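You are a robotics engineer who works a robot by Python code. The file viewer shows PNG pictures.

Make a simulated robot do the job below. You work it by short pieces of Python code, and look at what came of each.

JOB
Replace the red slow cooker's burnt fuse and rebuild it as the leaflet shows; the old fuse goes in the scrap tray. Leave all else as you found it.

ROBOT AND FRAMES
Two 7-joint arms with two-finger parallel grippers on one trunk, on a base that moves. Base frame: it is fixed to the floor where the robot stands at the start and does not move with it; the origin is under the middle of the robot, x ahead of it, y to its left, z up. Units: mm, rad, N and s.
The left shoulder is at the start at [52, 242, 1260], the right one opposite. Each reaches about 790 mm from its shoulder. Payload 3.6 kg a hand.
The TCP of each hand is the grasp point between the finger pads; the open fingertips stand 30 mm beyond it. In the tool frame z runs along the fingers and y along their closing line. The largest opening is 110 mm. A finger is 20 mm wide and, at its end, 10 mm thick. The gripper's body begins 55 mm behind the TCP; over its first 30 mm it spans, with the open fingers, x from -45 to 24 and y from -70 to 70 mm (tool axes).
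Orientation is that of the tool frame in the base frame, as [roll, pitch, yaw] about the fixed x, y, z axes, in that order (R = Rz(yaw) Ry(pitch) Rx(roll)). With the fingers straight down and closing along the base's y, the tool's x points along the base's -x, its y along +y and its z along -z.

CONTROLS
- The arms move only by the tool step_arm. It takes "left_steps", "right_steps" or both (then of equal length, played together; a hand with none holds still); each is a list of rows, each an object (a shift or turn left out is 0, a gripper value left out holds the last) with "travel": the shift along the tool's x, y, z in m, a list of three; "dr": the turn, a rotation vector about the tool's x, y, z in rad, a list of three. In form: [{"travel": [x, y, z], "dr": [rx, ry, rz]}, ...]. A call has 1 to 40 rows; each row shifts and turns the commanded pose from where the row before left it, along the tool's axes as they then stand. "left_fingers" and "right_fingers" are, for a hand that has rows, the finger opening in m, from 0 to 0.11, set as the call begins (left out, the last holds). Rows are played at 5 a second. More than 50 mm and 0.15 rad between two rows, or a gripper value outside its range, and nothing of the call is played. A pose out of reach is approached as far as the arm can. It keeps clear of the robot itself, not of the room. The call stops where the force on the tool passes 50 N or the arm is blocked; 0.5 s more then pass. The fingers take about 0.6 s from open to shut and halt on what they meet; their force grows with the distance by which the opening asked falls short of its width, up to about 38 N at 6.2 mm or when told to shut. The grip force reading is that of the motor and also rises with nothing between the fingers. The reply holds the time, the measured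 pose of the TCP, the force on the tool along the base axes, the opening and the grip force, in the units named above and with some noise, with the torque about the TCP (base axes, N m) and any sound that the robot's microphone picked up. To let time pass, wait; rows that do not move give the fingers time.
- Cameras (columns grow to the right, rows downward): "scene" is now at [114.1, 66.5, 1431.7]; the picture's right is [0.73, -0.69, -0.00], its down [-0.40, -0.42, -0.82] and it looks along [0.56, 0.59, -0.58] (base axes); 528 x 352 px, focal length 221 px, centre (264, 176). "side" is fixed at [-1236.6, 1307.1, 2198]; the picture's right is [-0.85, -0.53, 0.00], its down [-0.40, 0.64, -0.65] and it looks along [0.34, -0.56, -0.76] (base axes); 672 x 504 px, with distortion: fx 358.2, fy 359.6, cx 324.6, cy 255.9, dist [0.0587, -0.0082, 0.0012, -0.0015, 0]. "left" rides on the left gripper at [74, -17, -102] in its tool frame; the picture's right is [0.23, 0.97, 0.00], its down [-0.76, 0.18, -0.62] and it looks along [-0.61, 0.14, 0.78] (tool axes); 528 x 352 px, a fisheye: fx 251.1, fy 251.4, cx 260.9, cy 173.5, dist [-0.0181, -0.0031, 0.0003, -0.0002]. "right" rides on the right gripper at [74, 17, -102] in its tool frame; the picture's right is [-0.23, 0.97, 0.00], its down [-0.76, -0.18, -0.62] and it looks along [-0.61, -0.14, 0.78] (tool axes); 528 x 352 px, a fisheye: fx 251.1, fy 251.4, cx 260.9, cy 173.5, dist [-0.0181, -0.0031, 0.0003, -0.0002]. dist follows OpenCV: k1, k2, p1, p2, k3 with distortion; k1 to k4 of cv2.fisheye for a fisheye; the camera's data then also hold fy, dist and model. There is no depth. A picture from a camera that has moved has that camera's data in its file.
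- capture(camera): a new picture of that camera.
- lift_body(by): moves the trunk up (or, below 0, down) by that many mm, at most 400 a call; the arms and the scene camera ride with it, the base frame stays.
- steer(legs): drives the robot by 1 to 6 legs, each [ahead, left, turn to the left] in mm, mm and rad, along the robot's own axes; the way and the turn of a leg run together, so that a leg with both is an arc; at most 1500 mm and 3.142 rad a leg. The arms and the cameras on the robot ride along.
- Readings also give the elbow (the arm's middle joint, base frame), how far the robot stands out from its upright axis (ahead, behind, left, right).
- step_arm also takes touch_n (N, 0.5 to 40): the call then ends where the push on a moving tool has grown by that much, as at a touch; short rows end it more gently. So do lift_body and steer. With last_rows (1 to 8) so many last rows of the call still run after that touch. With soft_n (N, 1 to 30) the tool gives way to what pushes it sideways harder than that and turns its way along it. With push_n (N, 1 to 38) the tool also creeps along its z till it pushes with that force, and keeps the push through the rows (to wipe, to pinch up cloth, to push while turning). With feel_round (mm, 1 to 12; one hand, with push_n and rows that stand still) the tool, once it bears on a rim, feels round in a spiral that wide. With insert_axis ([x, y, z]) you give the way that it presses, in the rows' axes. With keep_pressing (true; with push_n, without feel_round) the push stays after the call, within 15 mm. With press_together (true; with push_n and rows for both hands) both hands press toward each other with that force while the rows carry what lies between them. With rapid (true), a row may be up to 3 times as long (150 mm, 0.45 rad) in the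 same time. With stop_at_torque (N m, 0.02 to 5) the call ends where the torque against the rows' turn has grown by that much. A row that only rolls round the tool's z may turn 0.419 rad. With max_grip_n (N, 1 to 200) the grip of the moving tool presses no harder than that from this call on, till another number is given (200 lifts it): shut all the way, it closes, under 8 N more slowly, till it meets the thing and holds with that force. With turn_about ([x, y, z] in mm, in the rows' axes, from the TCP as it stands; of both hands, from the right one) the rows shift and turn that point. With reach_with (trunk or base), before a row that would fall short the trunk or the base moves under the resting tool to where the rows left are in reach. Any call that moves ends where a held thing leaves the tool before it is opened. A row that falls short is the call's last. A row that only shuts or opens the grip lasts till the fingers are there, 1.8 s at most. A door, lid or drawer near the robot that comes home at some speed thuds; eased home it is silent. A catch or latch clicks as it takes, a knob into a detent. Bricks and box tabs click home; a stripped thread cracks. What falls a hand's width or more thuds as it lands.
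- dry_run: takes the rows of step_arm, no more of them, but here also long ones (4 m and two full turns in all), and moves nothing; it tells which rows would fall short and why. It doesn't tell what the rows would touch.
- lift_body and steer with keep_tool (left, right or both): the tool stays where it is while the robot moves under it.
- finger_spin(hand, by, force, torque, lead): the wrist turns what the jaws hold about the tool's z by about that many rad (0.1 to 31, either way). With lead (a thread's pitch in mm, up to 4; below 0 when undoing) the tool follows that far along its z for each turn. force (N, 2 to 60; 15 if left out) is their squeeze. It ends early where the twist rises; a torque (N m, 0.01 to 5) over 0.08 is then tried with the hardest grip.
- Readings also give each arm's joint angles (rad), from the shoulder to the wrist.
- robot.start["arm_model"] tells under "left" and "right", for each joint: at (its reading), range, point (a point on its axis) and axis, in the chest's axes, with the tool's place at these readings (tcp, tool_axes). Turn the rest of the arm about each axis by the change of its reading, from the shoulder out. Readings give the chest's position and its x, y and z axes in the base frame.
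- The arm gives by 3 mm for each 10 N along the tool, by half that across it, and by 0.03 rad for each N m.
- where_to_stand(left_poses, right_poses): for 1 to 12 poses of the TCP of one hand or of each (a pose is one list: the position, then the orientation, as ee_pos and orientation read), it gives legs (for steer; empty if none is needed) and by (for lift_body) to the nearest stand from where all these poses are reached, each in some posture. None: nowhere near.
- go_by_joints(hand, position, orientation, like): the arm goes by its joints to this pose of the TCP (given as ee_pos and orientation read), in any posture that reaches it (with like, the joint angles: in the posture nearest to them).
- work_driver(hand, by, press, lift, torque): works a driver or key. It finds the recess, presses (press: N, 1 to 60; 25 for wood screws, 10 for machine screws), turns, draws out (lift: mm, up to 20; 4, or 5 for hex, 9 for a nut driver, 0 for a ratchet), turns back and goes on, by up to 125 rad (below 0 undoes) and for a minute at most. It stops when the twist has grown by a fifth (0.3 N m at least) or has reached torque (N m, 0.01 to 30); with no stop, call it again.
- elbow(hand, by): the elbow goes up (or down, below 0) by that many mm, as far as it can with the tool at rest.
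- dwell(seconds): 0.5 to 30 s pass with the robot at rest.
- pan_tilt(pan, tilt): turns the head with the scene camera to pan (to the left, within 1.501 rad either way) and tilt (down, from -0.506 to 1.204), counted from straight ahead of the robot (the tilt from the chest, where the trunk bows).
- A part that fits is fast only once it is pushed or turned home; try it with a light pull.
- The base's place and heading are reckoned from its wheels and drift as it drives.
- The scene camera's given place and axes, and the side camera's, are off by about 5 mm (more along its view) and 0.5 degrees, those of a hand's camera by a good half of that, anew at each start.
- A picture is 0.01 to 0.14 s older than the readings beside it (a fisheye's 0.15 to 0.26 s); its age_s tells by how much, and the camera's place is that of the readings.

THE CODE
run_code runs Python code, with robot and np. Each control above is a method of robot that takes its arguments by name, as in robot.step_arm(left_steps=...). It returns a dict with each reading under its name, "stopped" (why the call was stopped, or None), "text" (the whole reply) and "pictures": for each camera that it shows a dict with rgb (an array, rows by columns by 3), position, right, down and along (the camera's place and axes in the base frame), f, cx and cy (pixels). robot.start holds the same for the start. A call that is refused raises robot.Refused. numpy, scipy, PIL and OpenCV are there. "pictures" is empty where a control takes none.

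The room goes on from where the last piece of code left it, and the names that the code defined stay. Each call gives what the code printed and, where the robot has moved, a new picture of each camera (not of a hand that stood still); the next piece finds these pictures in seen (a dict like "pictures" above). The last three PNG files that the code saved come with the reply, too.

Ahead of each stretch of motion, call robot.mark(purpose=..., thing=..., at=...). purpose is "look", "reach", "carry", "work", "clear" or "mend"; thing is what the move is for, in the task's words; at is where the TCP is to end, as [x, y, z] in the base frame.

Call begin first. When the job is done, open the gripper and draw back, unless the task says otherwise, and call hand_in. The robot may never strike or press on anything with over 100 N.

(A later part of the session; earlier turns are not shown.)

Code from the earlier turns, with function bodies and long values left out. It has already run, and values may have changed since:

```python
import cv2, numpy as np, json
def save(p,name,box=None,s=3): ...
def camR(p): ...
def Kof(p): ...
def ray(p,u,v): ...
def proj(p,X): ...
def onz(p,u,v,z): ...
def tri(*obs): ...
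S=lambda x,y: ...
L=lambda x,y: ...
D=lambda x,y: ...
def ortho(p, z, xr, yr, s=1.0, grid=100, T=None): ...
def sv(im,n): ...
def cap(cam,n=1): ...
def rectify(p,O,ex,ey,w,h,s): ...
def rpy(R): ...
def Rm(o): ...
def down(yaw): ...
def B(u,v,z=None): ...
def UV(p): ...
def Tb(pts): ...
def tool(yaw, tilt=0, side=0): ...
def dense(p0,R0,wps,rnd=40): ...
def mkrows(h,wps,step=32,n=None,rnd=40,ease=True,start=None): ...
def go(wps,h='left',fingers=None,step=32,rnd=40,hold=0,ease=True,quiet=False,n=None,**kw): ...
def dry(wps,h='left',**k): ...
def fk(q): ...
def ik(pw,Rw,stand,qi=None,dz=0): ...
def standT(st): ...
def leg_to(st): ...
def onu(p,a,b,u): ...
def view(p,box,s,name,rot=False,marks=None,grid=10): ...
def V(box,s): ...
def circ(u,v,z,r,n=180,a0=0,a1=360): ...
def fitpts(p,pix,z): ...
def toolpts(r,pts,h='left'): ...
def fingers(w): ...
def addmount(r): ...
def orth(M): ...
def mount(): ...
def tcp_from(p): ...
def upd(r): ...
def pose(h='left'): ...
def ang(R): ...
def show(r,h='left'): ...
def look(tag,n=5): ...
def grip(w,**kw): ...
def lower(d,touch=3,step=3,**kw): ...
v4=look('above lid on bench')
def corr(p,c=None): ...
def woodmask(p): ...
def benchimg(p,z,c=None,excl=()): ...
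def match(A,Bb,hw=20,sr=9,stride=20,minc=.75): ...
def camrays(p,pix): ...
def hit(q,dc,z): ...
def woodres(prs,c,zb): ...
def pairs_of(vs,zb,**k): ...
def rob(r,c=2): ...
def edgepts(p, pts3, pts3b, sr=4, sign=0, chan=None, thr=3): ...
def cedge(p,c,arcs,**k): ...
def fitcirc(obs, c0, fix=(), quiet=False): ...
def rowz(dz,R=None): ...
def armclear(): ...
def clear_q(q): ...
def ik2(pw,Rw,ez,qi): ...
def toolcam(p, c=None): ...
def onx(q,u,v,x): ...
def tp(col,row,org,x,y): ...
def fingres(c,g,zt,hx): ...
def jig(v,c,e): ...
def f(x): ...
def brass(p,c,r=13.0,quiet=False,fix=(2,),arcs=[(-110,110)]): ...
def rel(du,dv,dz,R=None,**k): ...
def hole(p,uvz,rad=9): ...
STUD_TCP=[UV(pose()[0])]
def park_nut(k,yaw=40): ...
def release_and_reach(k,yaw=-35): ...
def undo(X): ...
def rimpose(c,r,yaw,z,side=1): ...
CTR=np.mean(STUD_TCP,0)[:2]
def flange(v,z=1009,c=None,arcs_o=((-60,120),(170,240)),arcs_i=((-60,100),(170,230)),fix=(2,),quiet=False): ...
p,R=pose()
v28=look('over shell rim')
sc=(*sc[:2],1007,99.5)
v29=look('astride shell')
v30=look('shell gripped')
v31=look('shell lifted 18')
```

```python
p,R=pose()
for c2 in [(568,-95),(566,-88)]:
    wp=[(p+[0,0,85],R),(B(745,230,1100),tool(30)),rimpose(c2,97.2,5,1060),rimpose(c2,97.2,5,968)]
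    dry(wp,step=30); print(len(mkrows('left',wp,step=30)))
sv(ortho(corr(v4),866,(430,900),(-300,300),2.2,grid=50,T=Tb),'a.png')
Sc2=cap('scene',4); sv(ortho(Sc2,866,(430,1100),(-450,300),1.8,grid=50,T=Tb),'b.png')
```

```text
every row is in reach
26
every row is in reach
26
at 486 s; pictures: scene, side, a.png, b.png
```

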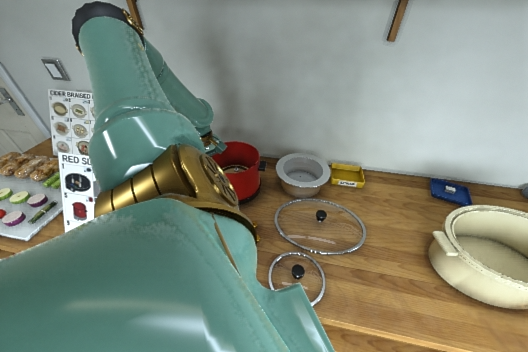

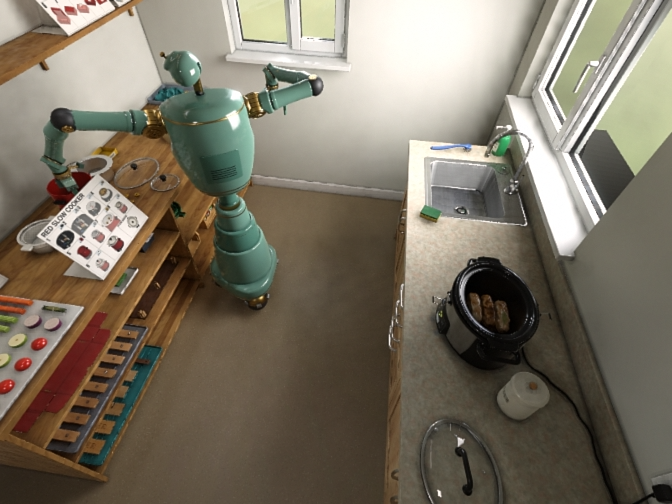

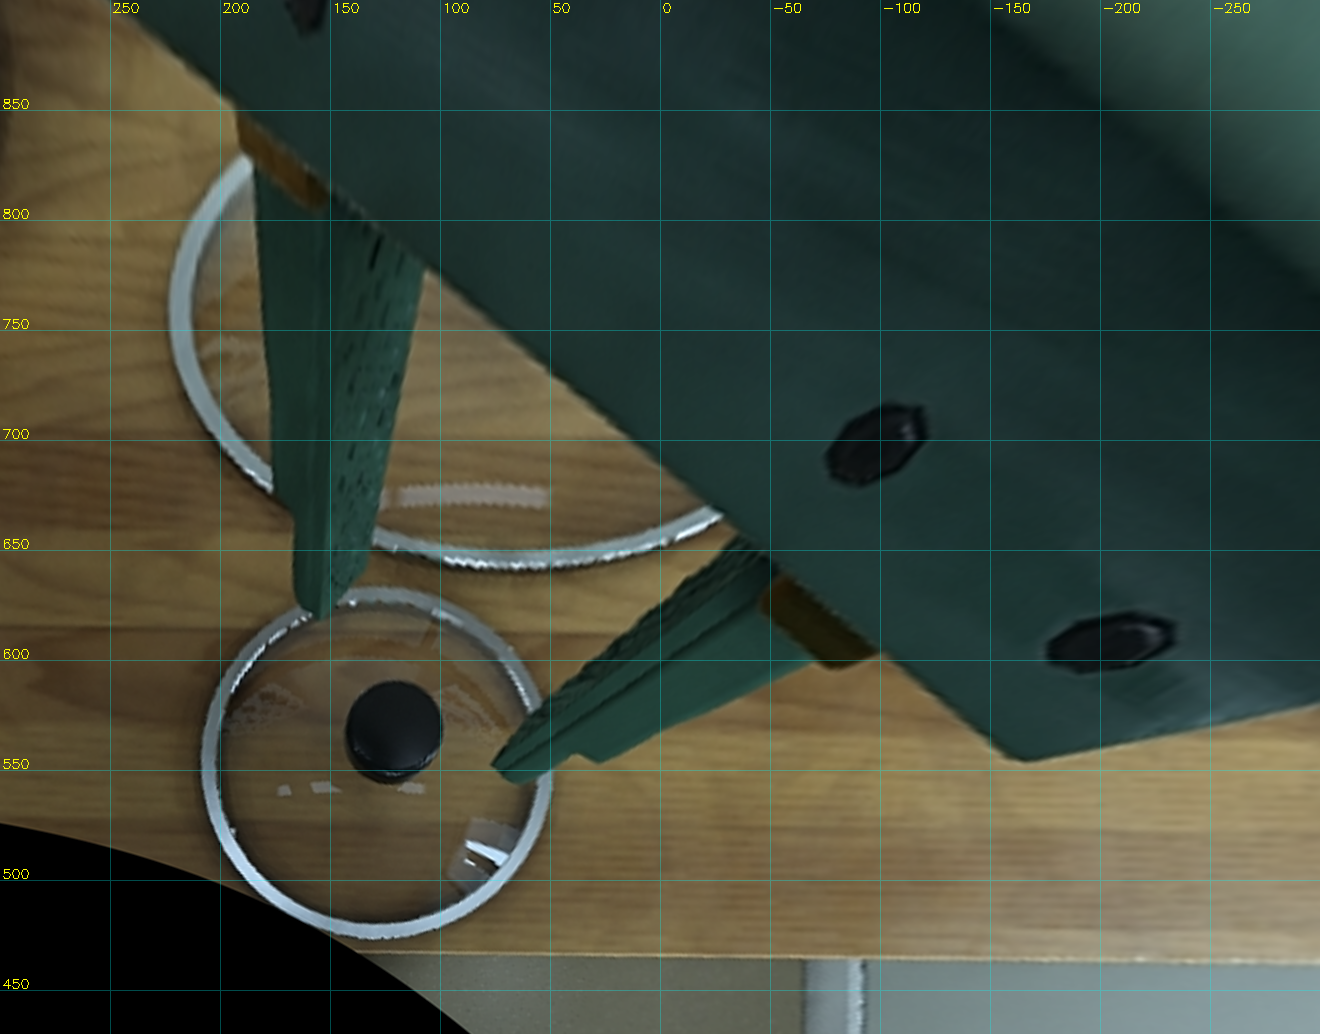

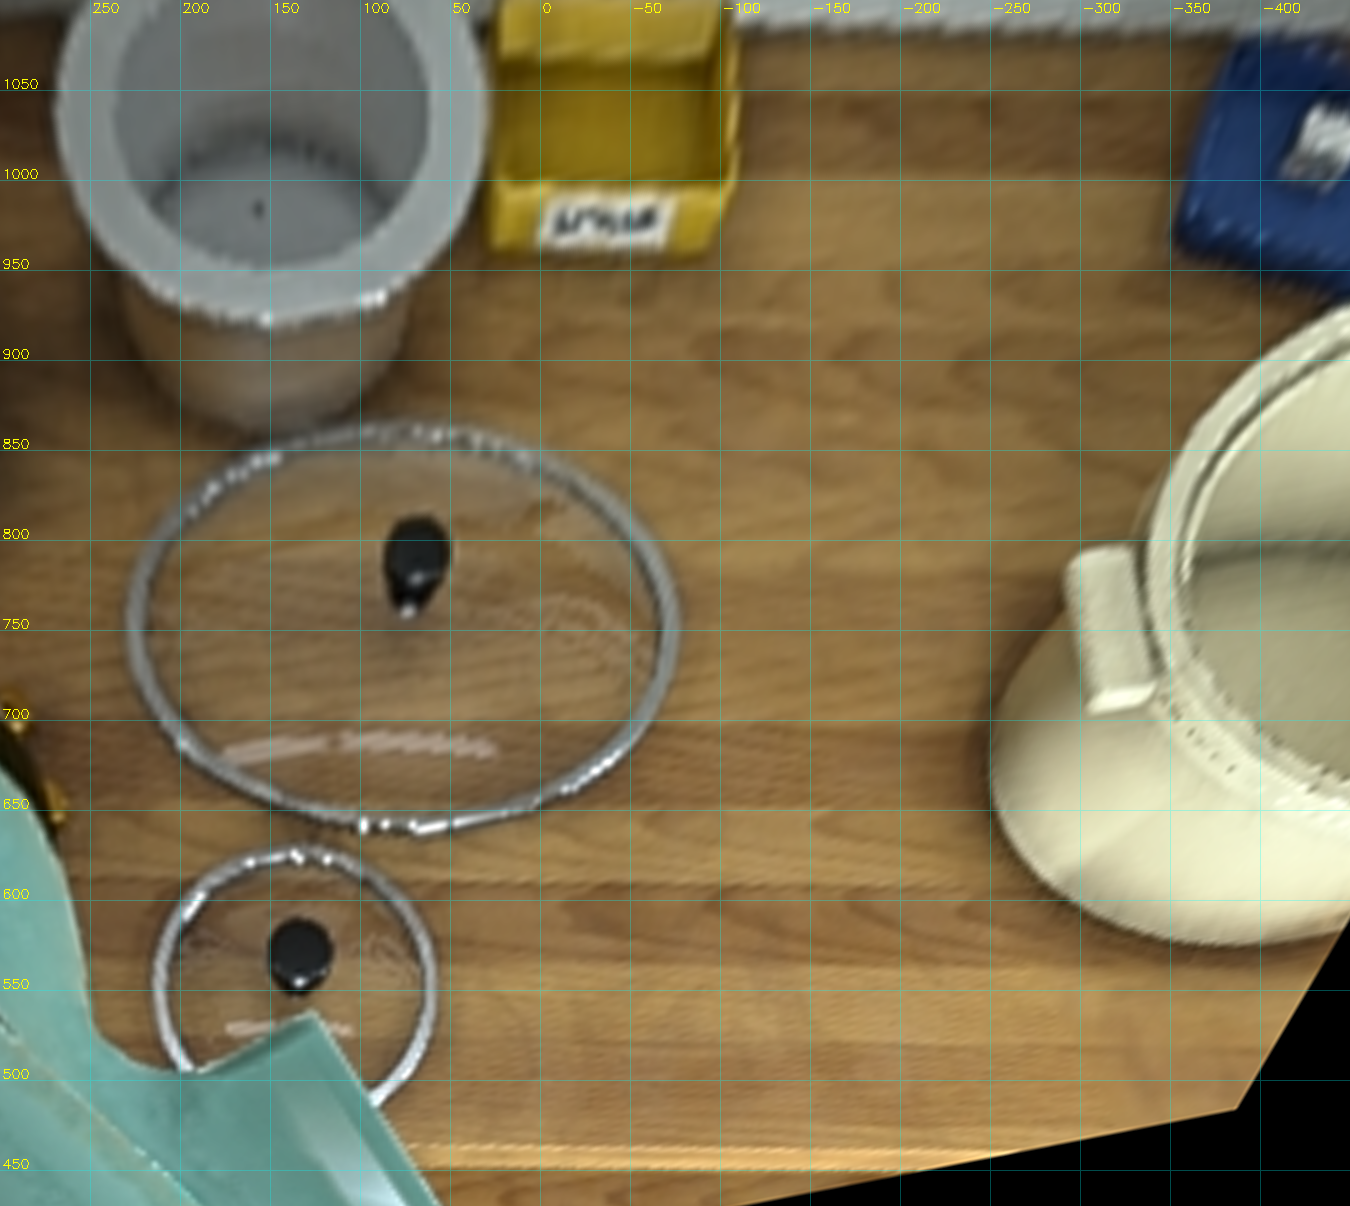

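```python
c2=(571,-92)
wp=[(p+[0,0,85],R),(B(745,230,1100),tool(30)),rimpose(c2,97.2,5,1070),rimpose(c2,97.2,5,992)]
r=go(wp,step=27,rnd=25,hold=1); v32=look('shell over bench')
if r['stopped'] is None and abs(r['left_contact_force'][2]+4.2)<1.5:
    r=lower(30,touch=4,step=2)
```

```text
t 492.2 stop: None | uvz [564.6   3.2 992.1] yaw/tilt/side [ 5.04  0.54 -0.07] F [-0.1 -0.1 -3.9] M [ 0.39 -0.01 -0.01] w 3.4 gf 37.4 elb [ 662.  166. 1401.] q [-1.13  2.49  0.52  2.06  1.7  -0.85  2.6 ]
t 493.6 stop: stopped in row 5 (left hand): the force on the tool changed by as much as was asked; the commanded pose now lies on the row's line, as far along as the tool got | uvz [562.7   2.7 988.2] yaw/tilt/side [ 5.15  0.38 -0.19] F [ 0.   0.3 -3.5] M [ 0.32  0.13 -0.01] w 3.4 gf 38.0 elb [ 664.  163. 1398.] q [-1.14  2.5   0.52  2.05  1.68 -0.84  2.61]
  >> stopped in row 5 (left hand): the force on the tool changed by as much as was asked; the commanded pose now lies on the row's line, as far along as the tool got
at 494 s; pictures: scene, left, side
```

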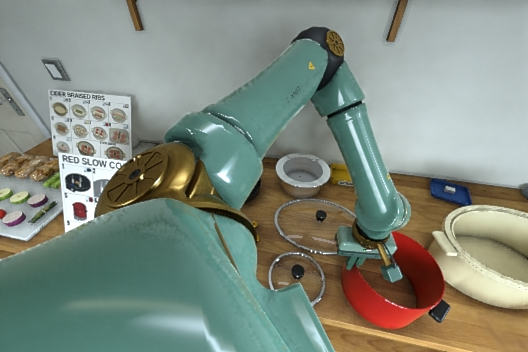

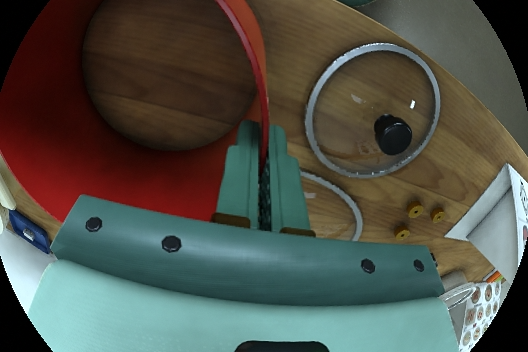

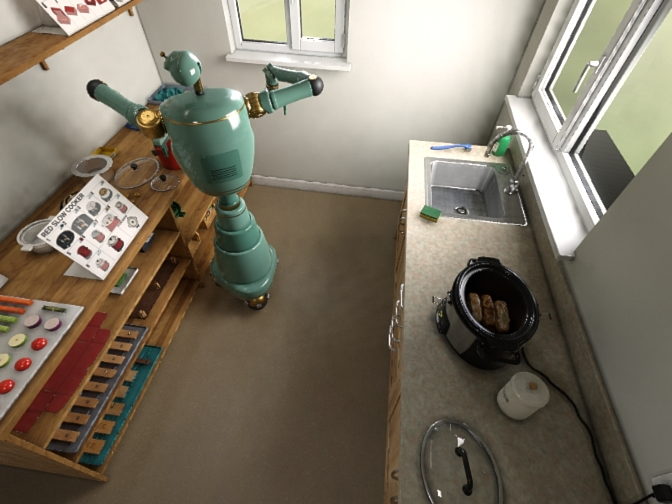

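```python
r=upd(robot.step_arm(left_steps=[rowz(-2)]*2+[rowz(0)]*2)); show(r)
v33=look('shell down'); Sc3=cap('scene',4)
view(Sc3,(310,200,480,345),8,'a.png',marks=[(circ(571,-94,866,99),(0,255,0))])
sv(ortho(corr(v33),864,(430,800),(-250,250),2.6,grid=50,T=Tb),'b.png')
```

```text
t 494.5 stop: None | uvz [562.8   1.7 987.2] yaw/tilt/side [ 5.05  0.1  -0.31] F [2.1 1.3 5.1] M [0.28 0.26 0.01] w 3.4 gf 38.0 elb [ 666.  164. 1399.] q [-1.15  2.49  0.52  2.05  1.68 -0.83  2.6 ]
at 495 s; pictures: scene, side, a.png, b.png
```

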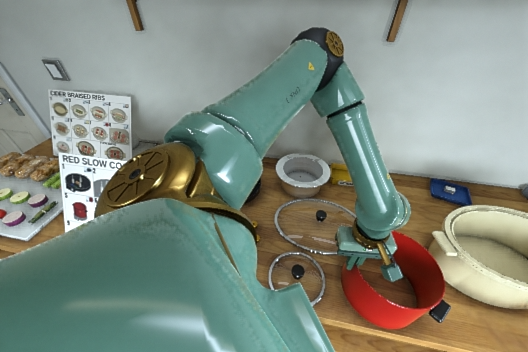

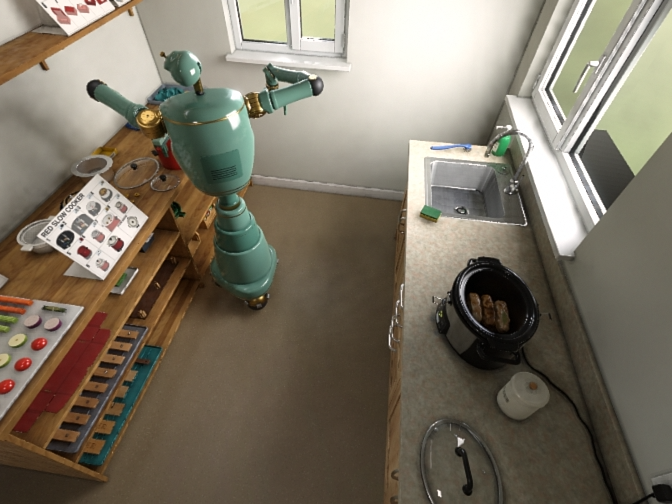

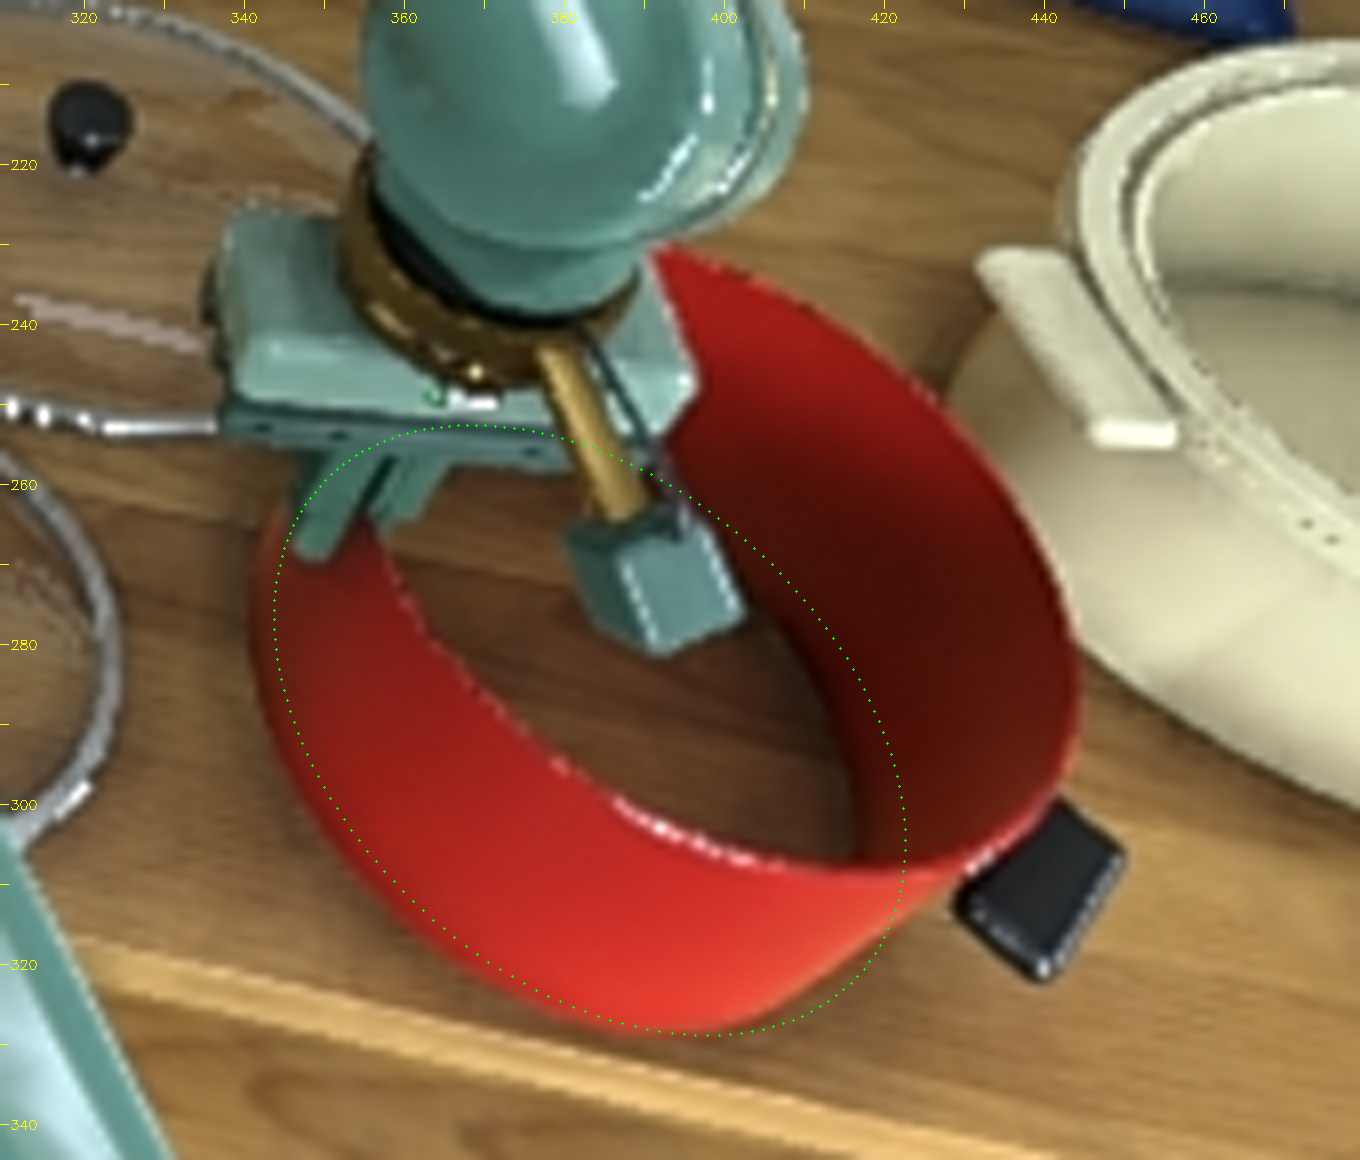

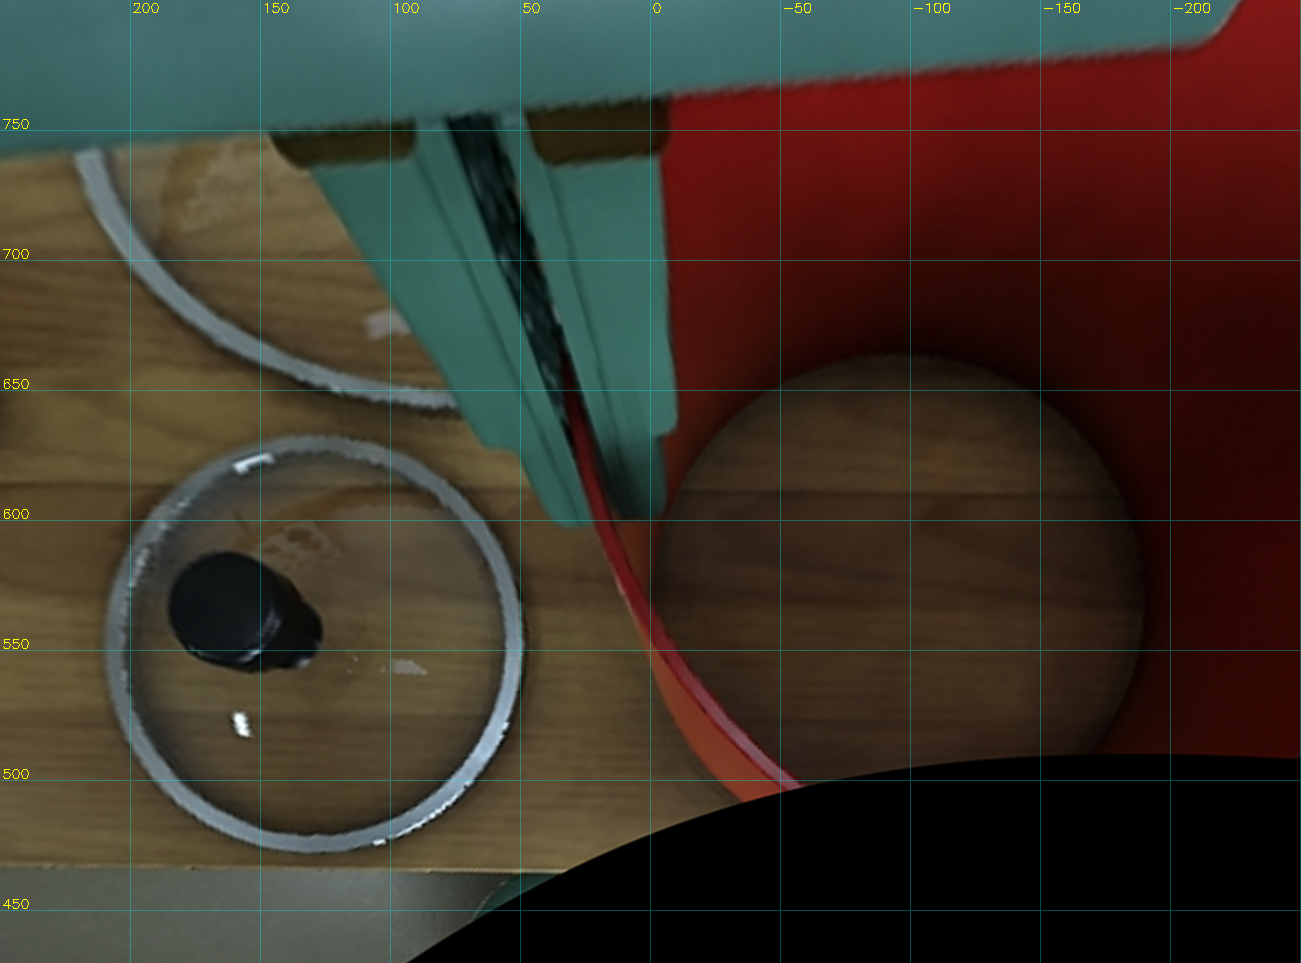

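```python
robot.mark(purpose='clear',thing='shell',at=list(map(float,pose()[0]+[0,0,70])))
r=grip(24); SHELL_SET=pose(); v34=look('shell released')
STUDS=np.array([s[:2] for s in STUD_TCP])
d0=STUDS[0]-CTR; yawH=np.degrees(np.arctan2(-d0[1],-d0[0]))-90; print(yawH)
p,R=pose()
wp=[(p+[0,0,75],R),(B(700,180,1060),tool(-10)),rimpose(CTR,48.5,yawH,990,side=-1)]
d=dry(wp+[rimpose(CTR,48.5,yawH,950,side=-1)])
if 'every row' in d['text']:
    robot.mark(purpose='reach',thing='heater',at=list(map(float,rimpose(CTR,48.5,yawH,955,side=-1)[0])))
    r=go(wp,fingers=46,hold=2); v35=look('over heater'); print(armclear())
    save(v35,'a.png',(130,0,528,260),3.7)
```

```text
t 496.2 stop: None | uvz [563.5   2.3 987.2] yaw/tilt/side [ 5.13  0.03 -0.26] F [-0.4  0.5 -0.5] M [ 0.02  0.03 -0.03] w 24.0 gf 0.1 elb [ 666.  164. 1399.] q [-1.15  2.49  0.52  2.05  1.68 -0.83  2.6 ]
-25.697570657552134
every row is in reach
t 500.4 stop: None | uvz [848.6 357.6 989.7] yaw/tilt/side [-25.69   0.23   0.07] F [-0.7  0.6  0.8] M [ 0.03  0.03 -0.04] w 46.5 gf 0.0 elb [ 648.  441. 1371.] q [ 0.27  1.78 -1.07  1.4   2.28 -0.93  0.32]
174
at 500 s; pictures: scene, left, side, a.png
```

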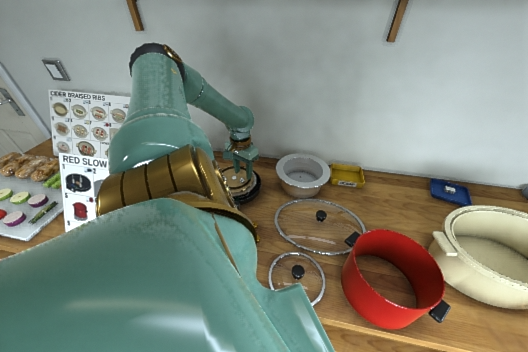

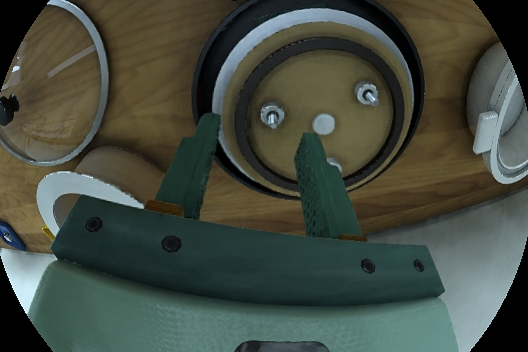

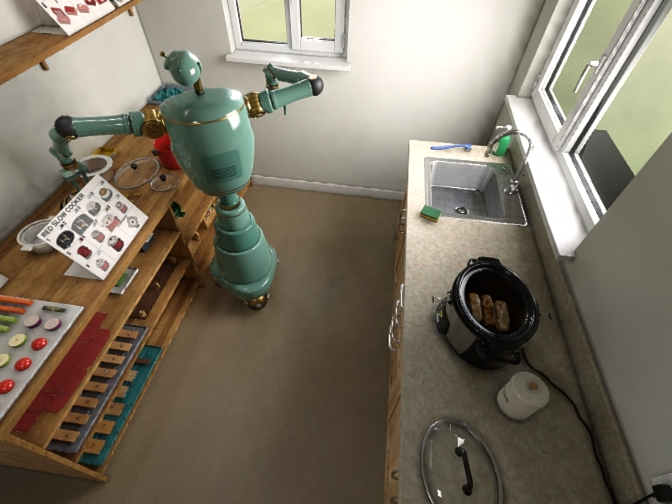

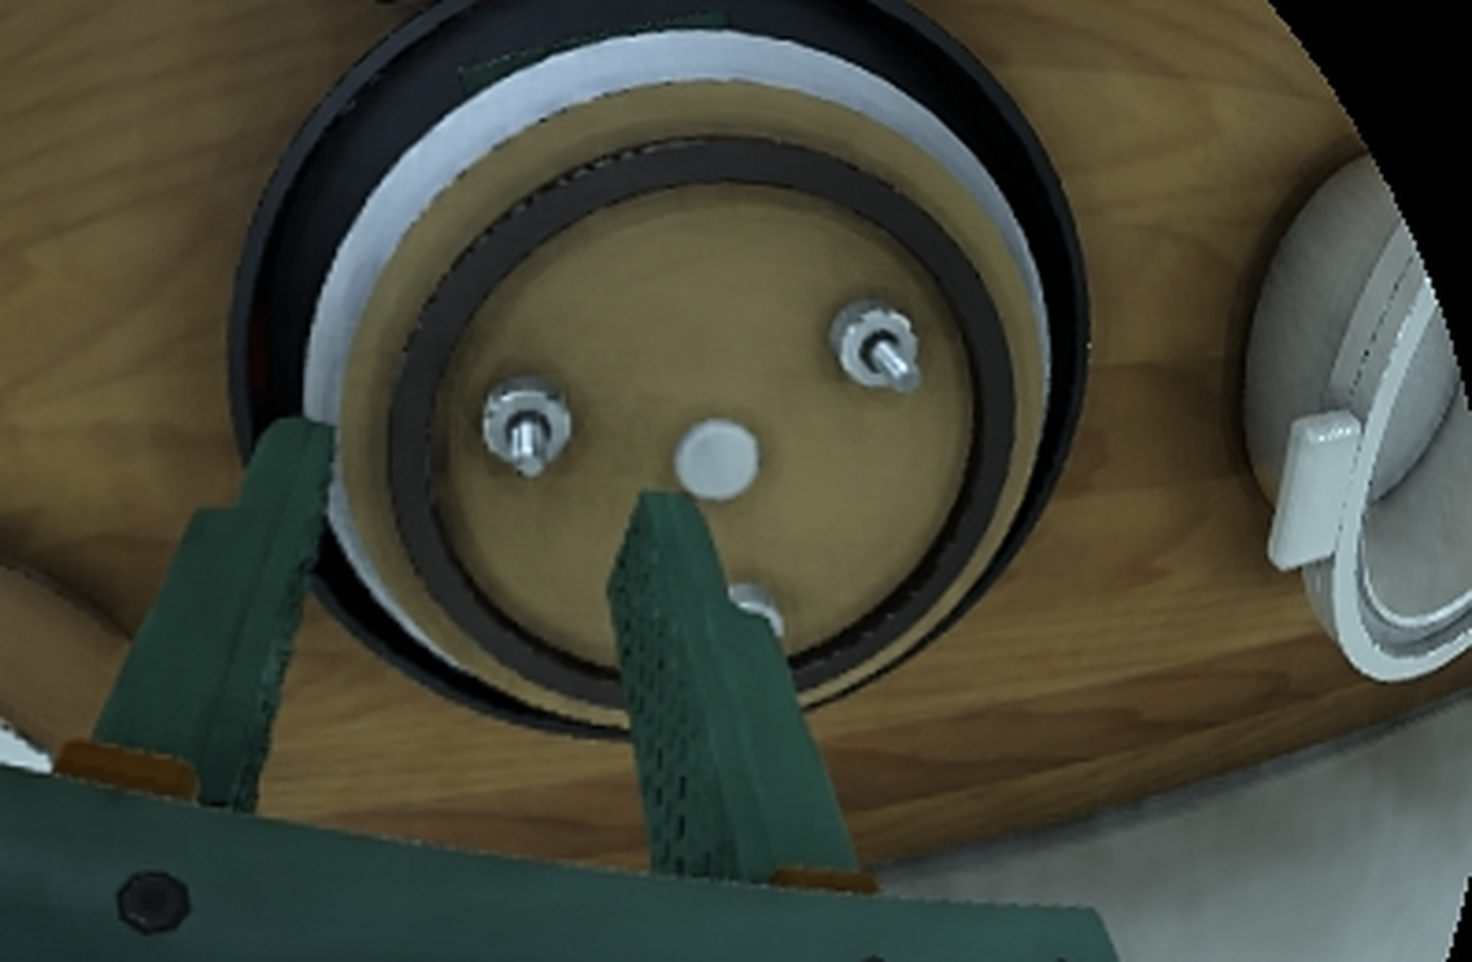

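```python
a35=V((130,0),3.7); a30=V((0,0),3.2); a28=V((0,0),3.6)
for nm,p35,p30,p28 in [('centre disc',(717,461),(446,269),(598,230)),('boss0',(527,430),(404,121),(570,98)),('boss1',(875,346),(577,342),(715,289)),('tip0',(530,465),(375,131),(549,106)),('tip1',(906,379),(562,367),None)]:
    X,e=tri((corr(v35),*a35(*p35)),(corr(v29),*a30(*p30))); print(nm,UV(X).round(1),e)
def mfit(name,c,specs,**k):
    for it in range(2):
        o=[(v,cedge(v,c,arcs,sr=4-1.5*it,**k)) for v,arcs in specs]; c=fitcirc(o,c,quiet=True)
    print(name,end=' '); return fitcirc(o,c)
plate=mfit('plate',(*CTR,921,75),[(v35,[(110,280)]),(v29,[(120,220)]),(v28,[(120,220)])],sign=-1,chan=(.5,.5,-1))
ringo=mfit('ring out',(*CTR,927,65),[(v35,[(20,110),(230,300)]),(v29,[(-80,90)])],sign=1)
ringi=mfit('ring in',(*CTR,927,57),[(v35,[(90,260)]),(v29,[(110,250)])],sign=-1)
shield=mfit('shield',(*CTR,908,84),[(v35,[(110,280)]),(v29,[(130,190)])],sign=-1)
basec=mfit('base',(*CTR,893,104),[(v35,[(50,130),(215,280)]),(v29,[(140,165)])],sign=1)
view(corr(v35),(170,0,450,220),5.2,'a.png',marks=[(circ(*c),col) for c,col in [(plate,(255,0,0)),(ringo,(0,255,0)),(ringi,(0,255,0)),(shield,(255,255,0)),(basec,(0,255,255))]])
```

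```text
centre disc [862.7 399.7 934.7] [0.2, 0.2]
boss0 [846.2 366.4 941.9] [0.0, 0.0]
boss1 [842.6 430.8 939.2] [0.6, 0.6]
tip0 [846.2 366.3 954.4] [0.2, 0.2]
tip1 [843.4 431.5 951.4] [0.0, 0.0]
plate [861.73 399.59 935.19  69.79] n 131 mad 0.24
ring out [860.56 399.52 941.56  60.22] n 132 mad 0.19
ring in [863.47 399.92 935.32  53.7 ] n 117 mad 0.17
shield [862.89 399.98 922.88  79.08] n 81 mad 0.08
base [874.05 400.89 887.4  108.54] n 49 mad 0.26
at 500 s; pictures: a.png
```

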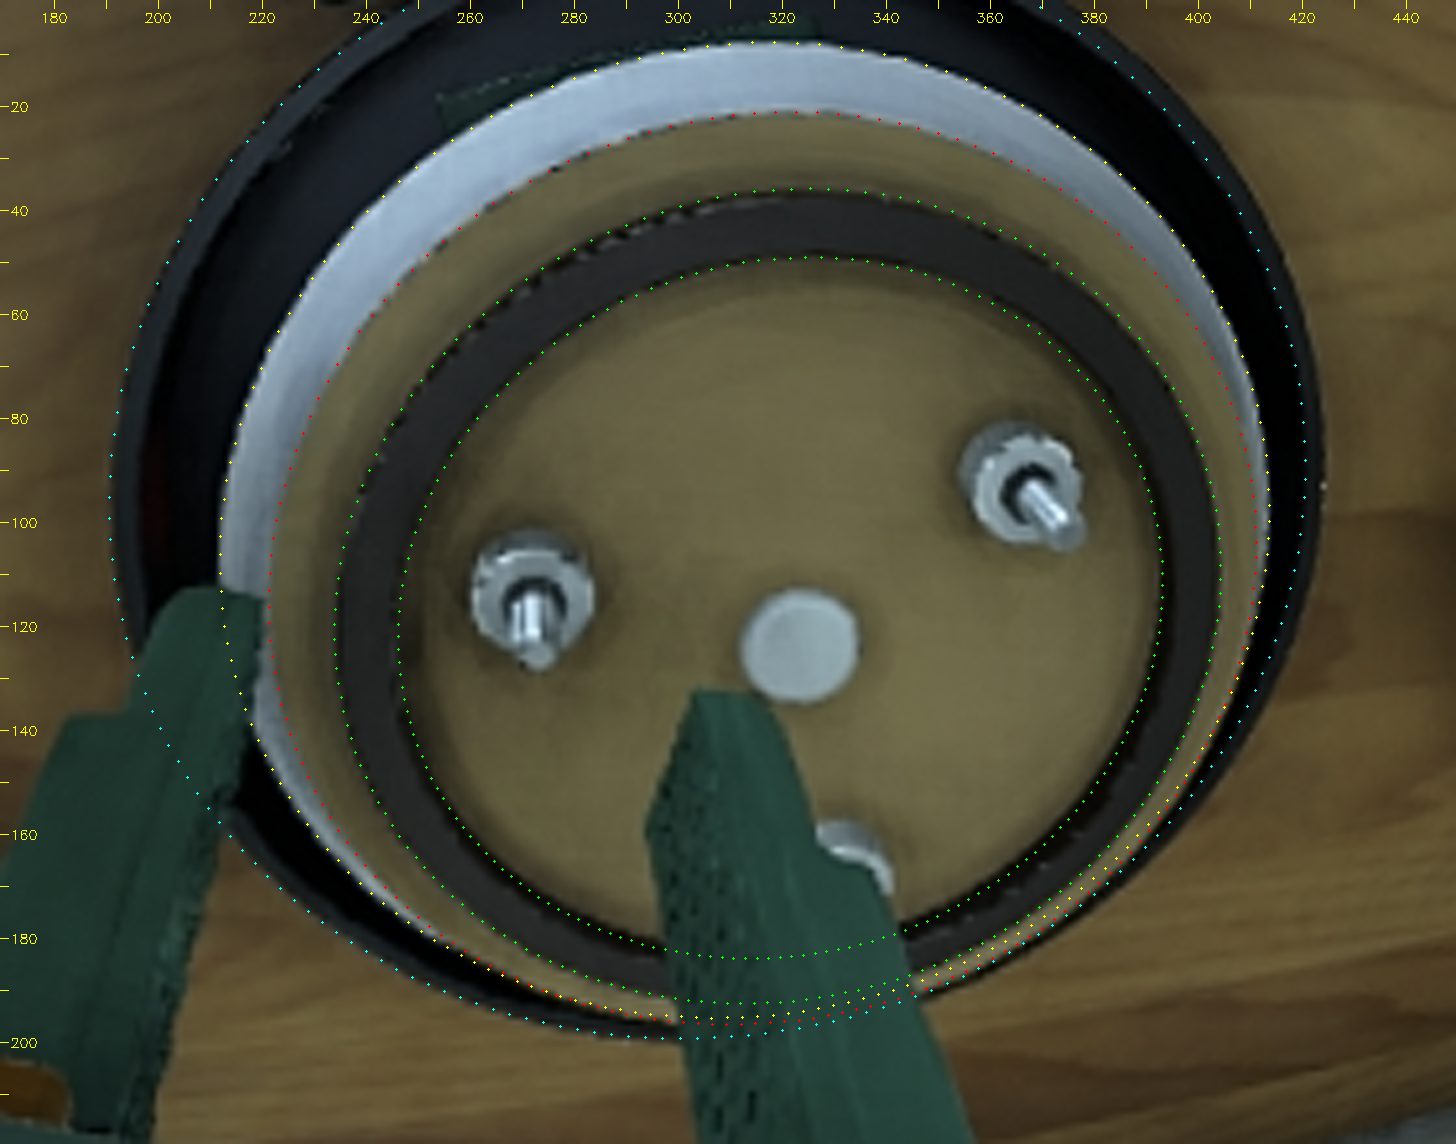

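```python
q=corr(v35)
for z in (928,931,934):
    X0=UV(onz(q,*a35(527,430),z)); X1=UV(onz(q,*a35(875,346),z)); print(z,X0,X1,np.linalg.norm(X0-X1))
for z in (942,945,948):
    X0=UV(onz(q,*a35(530,465),z)); X1=UV(onz(q,*a35(906,379),z)); print('tips',z,X0,X1,np.linalg.norm(X0-X1))
def axfit(name,v,c,arcs,ctr,sr=3,**k):
    e=cedge(v,c,arcs,sr=sr,**k); print(name,end=' '); return fitcirc([(v,e)],(*ctr,c[2],c[3]),fix=(0,1))
C35=(870.0,399.8)
plate=axfit('plate',v35,plate,[(80,280)],C35,sign=-1,chan=(.5,.5,-1))
ringo=axfit('ring out',v35,ringo,[(20,110),(230,300)],C35,sign=1)
ringi=axfit('ring in',v35,ringi,[(90,260)],C35,sign=-1)
shield=axfit('shield',v35,shield,[(90,280)],C35,sign=-1)
basec=axfit('base',v35,basec,[(50,130),(215,280)],C35,sign=1,sr=5)
for z in (922,925,928): print(UV(onz(q,*a35(717,461),z)))
```

```text
928 [852.782 365.553 928.   ] [846.999 434.695 928.   ] 69.38317509235013
931 [851.343 365.73  931.   ] [845.669 433.569 931.   ] 68.075490842862
934 [849.904 365.908 934.   ] [844.339 432.443 934.   ] 66.76780659337392
tips 942 [852.919 365.533 942.   ] [847.973 435.406 942.   ] 70.04763685229405
tips 945 [851.338 365.728 945.   ] [846.495 434.157 945.   ] 68.60011389765087
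tips 948 [849.758 365.923 948.   ] [845.017 432.908 948.   ] 67.15259094300744
plate [870.   399.8  924.68  76.57] n 80 mad 0.72
ring out [870.   399.8  930.46  64.39] n 64 mad 1.03
ring in [870.   399.8  928.1   58.08] n 63 mad 0.81
shield [870.   399.8  913.96  85.33] n 72 mad 0.76
base [870.   399.8  901.36 103.79] n 45 mad 1.11
[870.091 401.865 922.   ]
[868.39  401.377 925.   ]
[866.689 400.888 928.   ]
at 500 s; pictures: none, as the robot has not moved
```

```python
C35=(869.8,401.8)
plate=axfit('plate',v35,plate,[(80,280)],C35,sign=-1,chan=(.5,.5,-1),sr=4)
ringo=axfit('ring out',v35,ringo,[(20,110),(230,300)],C35,sign=1,sr=4)
ringi=axfit('ring in',v35,ringi,[(90,260)],C35,sign=-1,sr=4)
shield=axfit('shield',v35,shield,[(90,280)],C35,sign=-1,sr=4)
basec=axfit('base',v35,basec,[(50,130),(215,280)],C35,sign=1,sr=5)
d0=np.array([852.8,365.5])-C35; yawH=np.degrees(np.arctan2(-d0[1],-d0[0]))-90; print(yawH)
rm=(ringo[3]+32)/2
r=go([rimpose(C35,rm,yawH,961,side=-1)],fingers=42,step=15)
r=upd(robot.step_arm(left_steps=[rowz(-1.5)]*10+[rowz(.6)],touch_n=2.5,last_rows=1)); show(r)
v36=look('astride heater')
view(corr(v36),(170,40,450,230),5.2,'a.png')
```

```text
plate [869.8  401.8  921.48  76.43] n 66 mad 0.11
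ring out [869.8  401.8  926.76  66.39] n 62 mad 0.11
ring in [869.8  401.8  923.95  57.45] n 61 mad 0.19
shield [869.8  401.8  910.15  85.4 ] n 65 mad 0.07
base [869.8  401.8  896.86 105.5 ] n 49 mad 0.17
-25.094611895485997
t 501.7 stop: None | uvz [850.3 357.2 961.9] yaw/tilt/side [-25.2   -0.03   0.55] F [ 0.3 -0.6  0. ] M [-0.02  0.03  0.02] w 42.2 gf 0.0 elb [ 651.  440. 1345.] q [ 0.25  1.7  -1.07  1.35  2.23 -0.92  0.33]
t 504.4 stop: None | uvz [848.7 356.8 951.5] yaw/tilt/side [-25.16  -0.03   0.44] F [-0.2 -0.3  0.1] M [0.   0.01 0.03] w 42.2 gf 0.1 elb [ 649.  436. 1338.] q [ 0.25  1.68 -1.07  1.33  2.21 -0.9   0.33]
  >> a touch in row 9; it went on from row 11
at 504 s; pictures: scene, left, side, a.png
```

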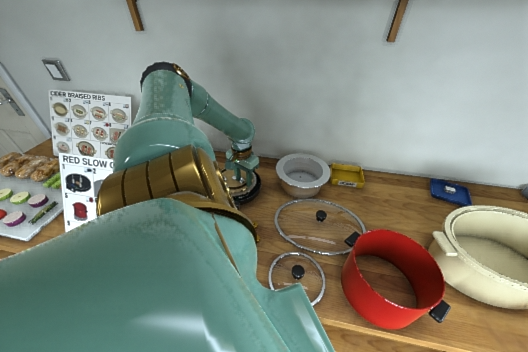

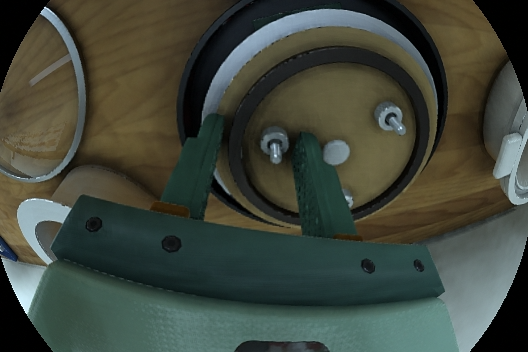

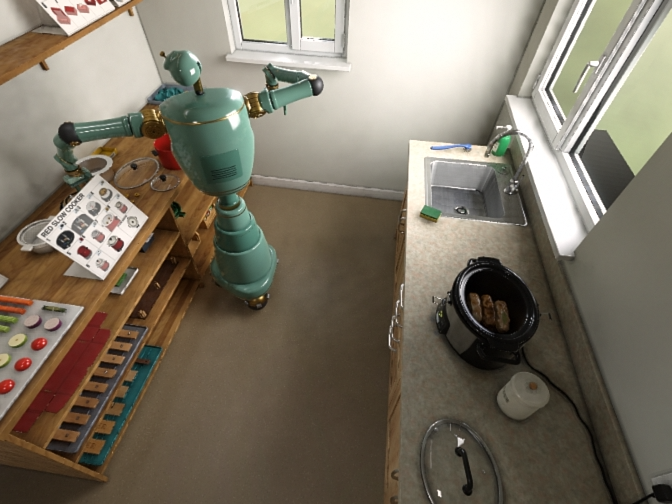

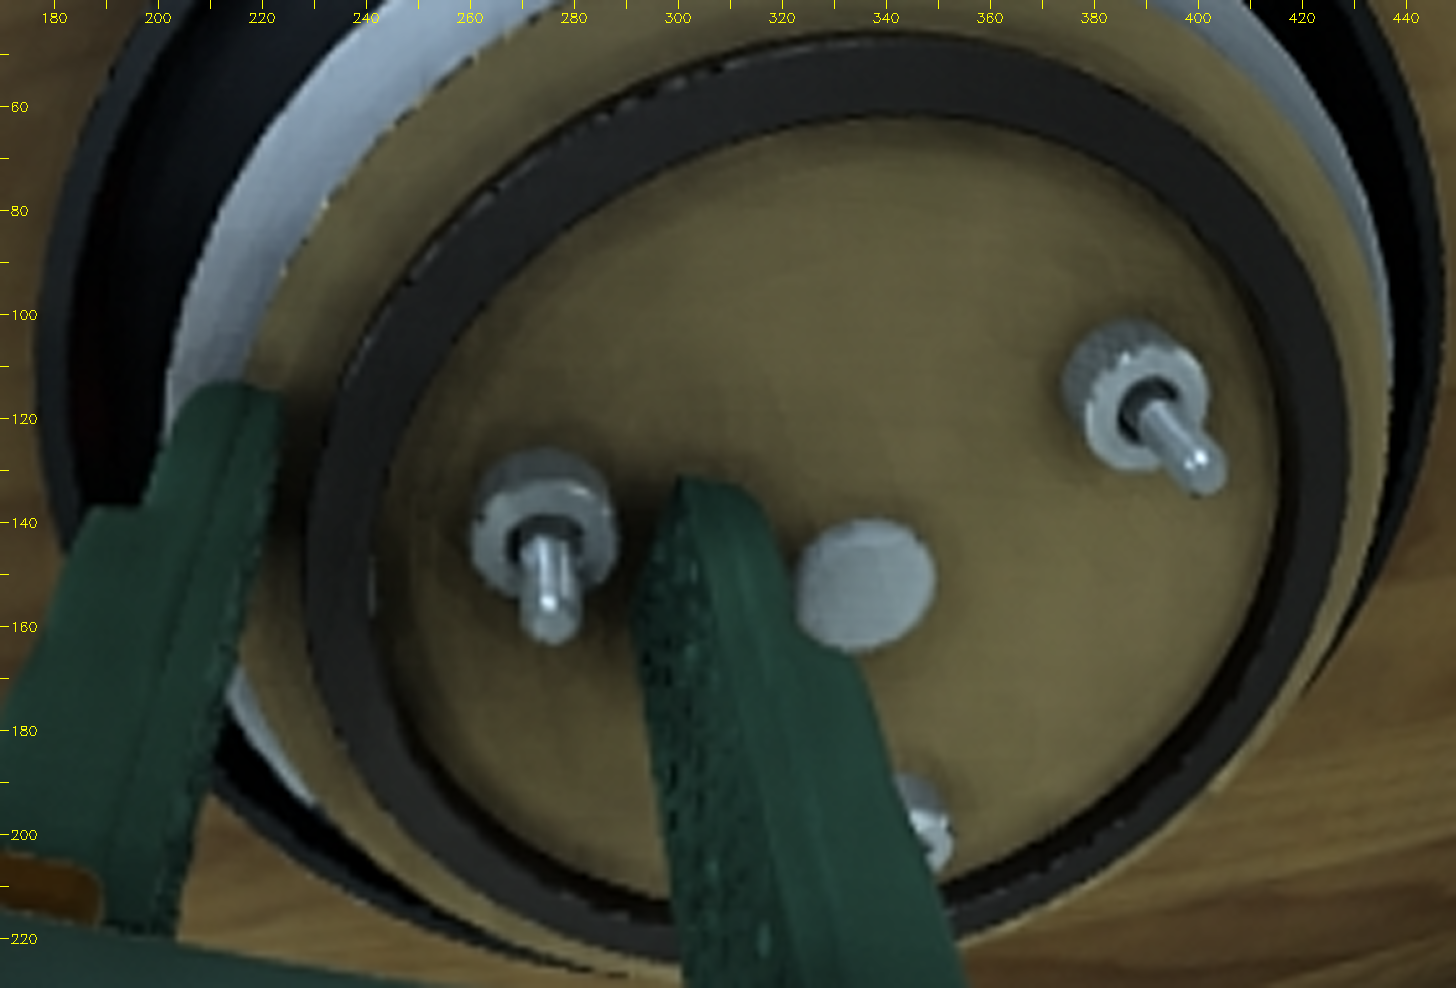

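```python
r=grip(0); HEAT_GRASP=pose(); v37=look('heater gripped')
robot.mark(purpose='carry',thing='heater',at=list(map(float,rimpose((546,325),49,20,905,side=-1)[0])))
r=upd(robot.step_arm(left_steps=[rowz(1.5),rowz(2.5),rowz(3),rowz(3),rowz(2)]+[rowz(0)]*3)); show(r)
v38=look('heater lifted 12')
sv(np.vstack([cv2.resize(v['rgb'][0:240,150:480],None,fx=3.2,fy=3.2,interpolation=cv2.INTER_CUBIC) for v in (v37,v38)]),'a.png')
```

```text
t 505.0 stop: None | uvz [849.  356.8 950.8] yaw/tilt/side [-25.25  -0.36   0.21] F [-0.1  0.8  0. ] M [-0.03  0.07 -0.03] w 33.1 gf 37.5 elb [ 649.  436. 1338.] q [ 0.25  1.67 -1.07  1.32  2.22 -0.92  0.32]
t 506.7 stop: None | uvz [850.8 357.7 963.7] yaw/tilt/side [-25.19  -0.28   0.06] F [-1.6 -0.2 -1.9] M [-0.09  0.08 -0.03] w 33.1 gf 38.5 elb [ 653.  437. 1344.] q [ 0.25  1.7  -1.06  1.34  2.24 -0.93  0.32]
at 507 s; pictures: scene, left, side, a.png
```

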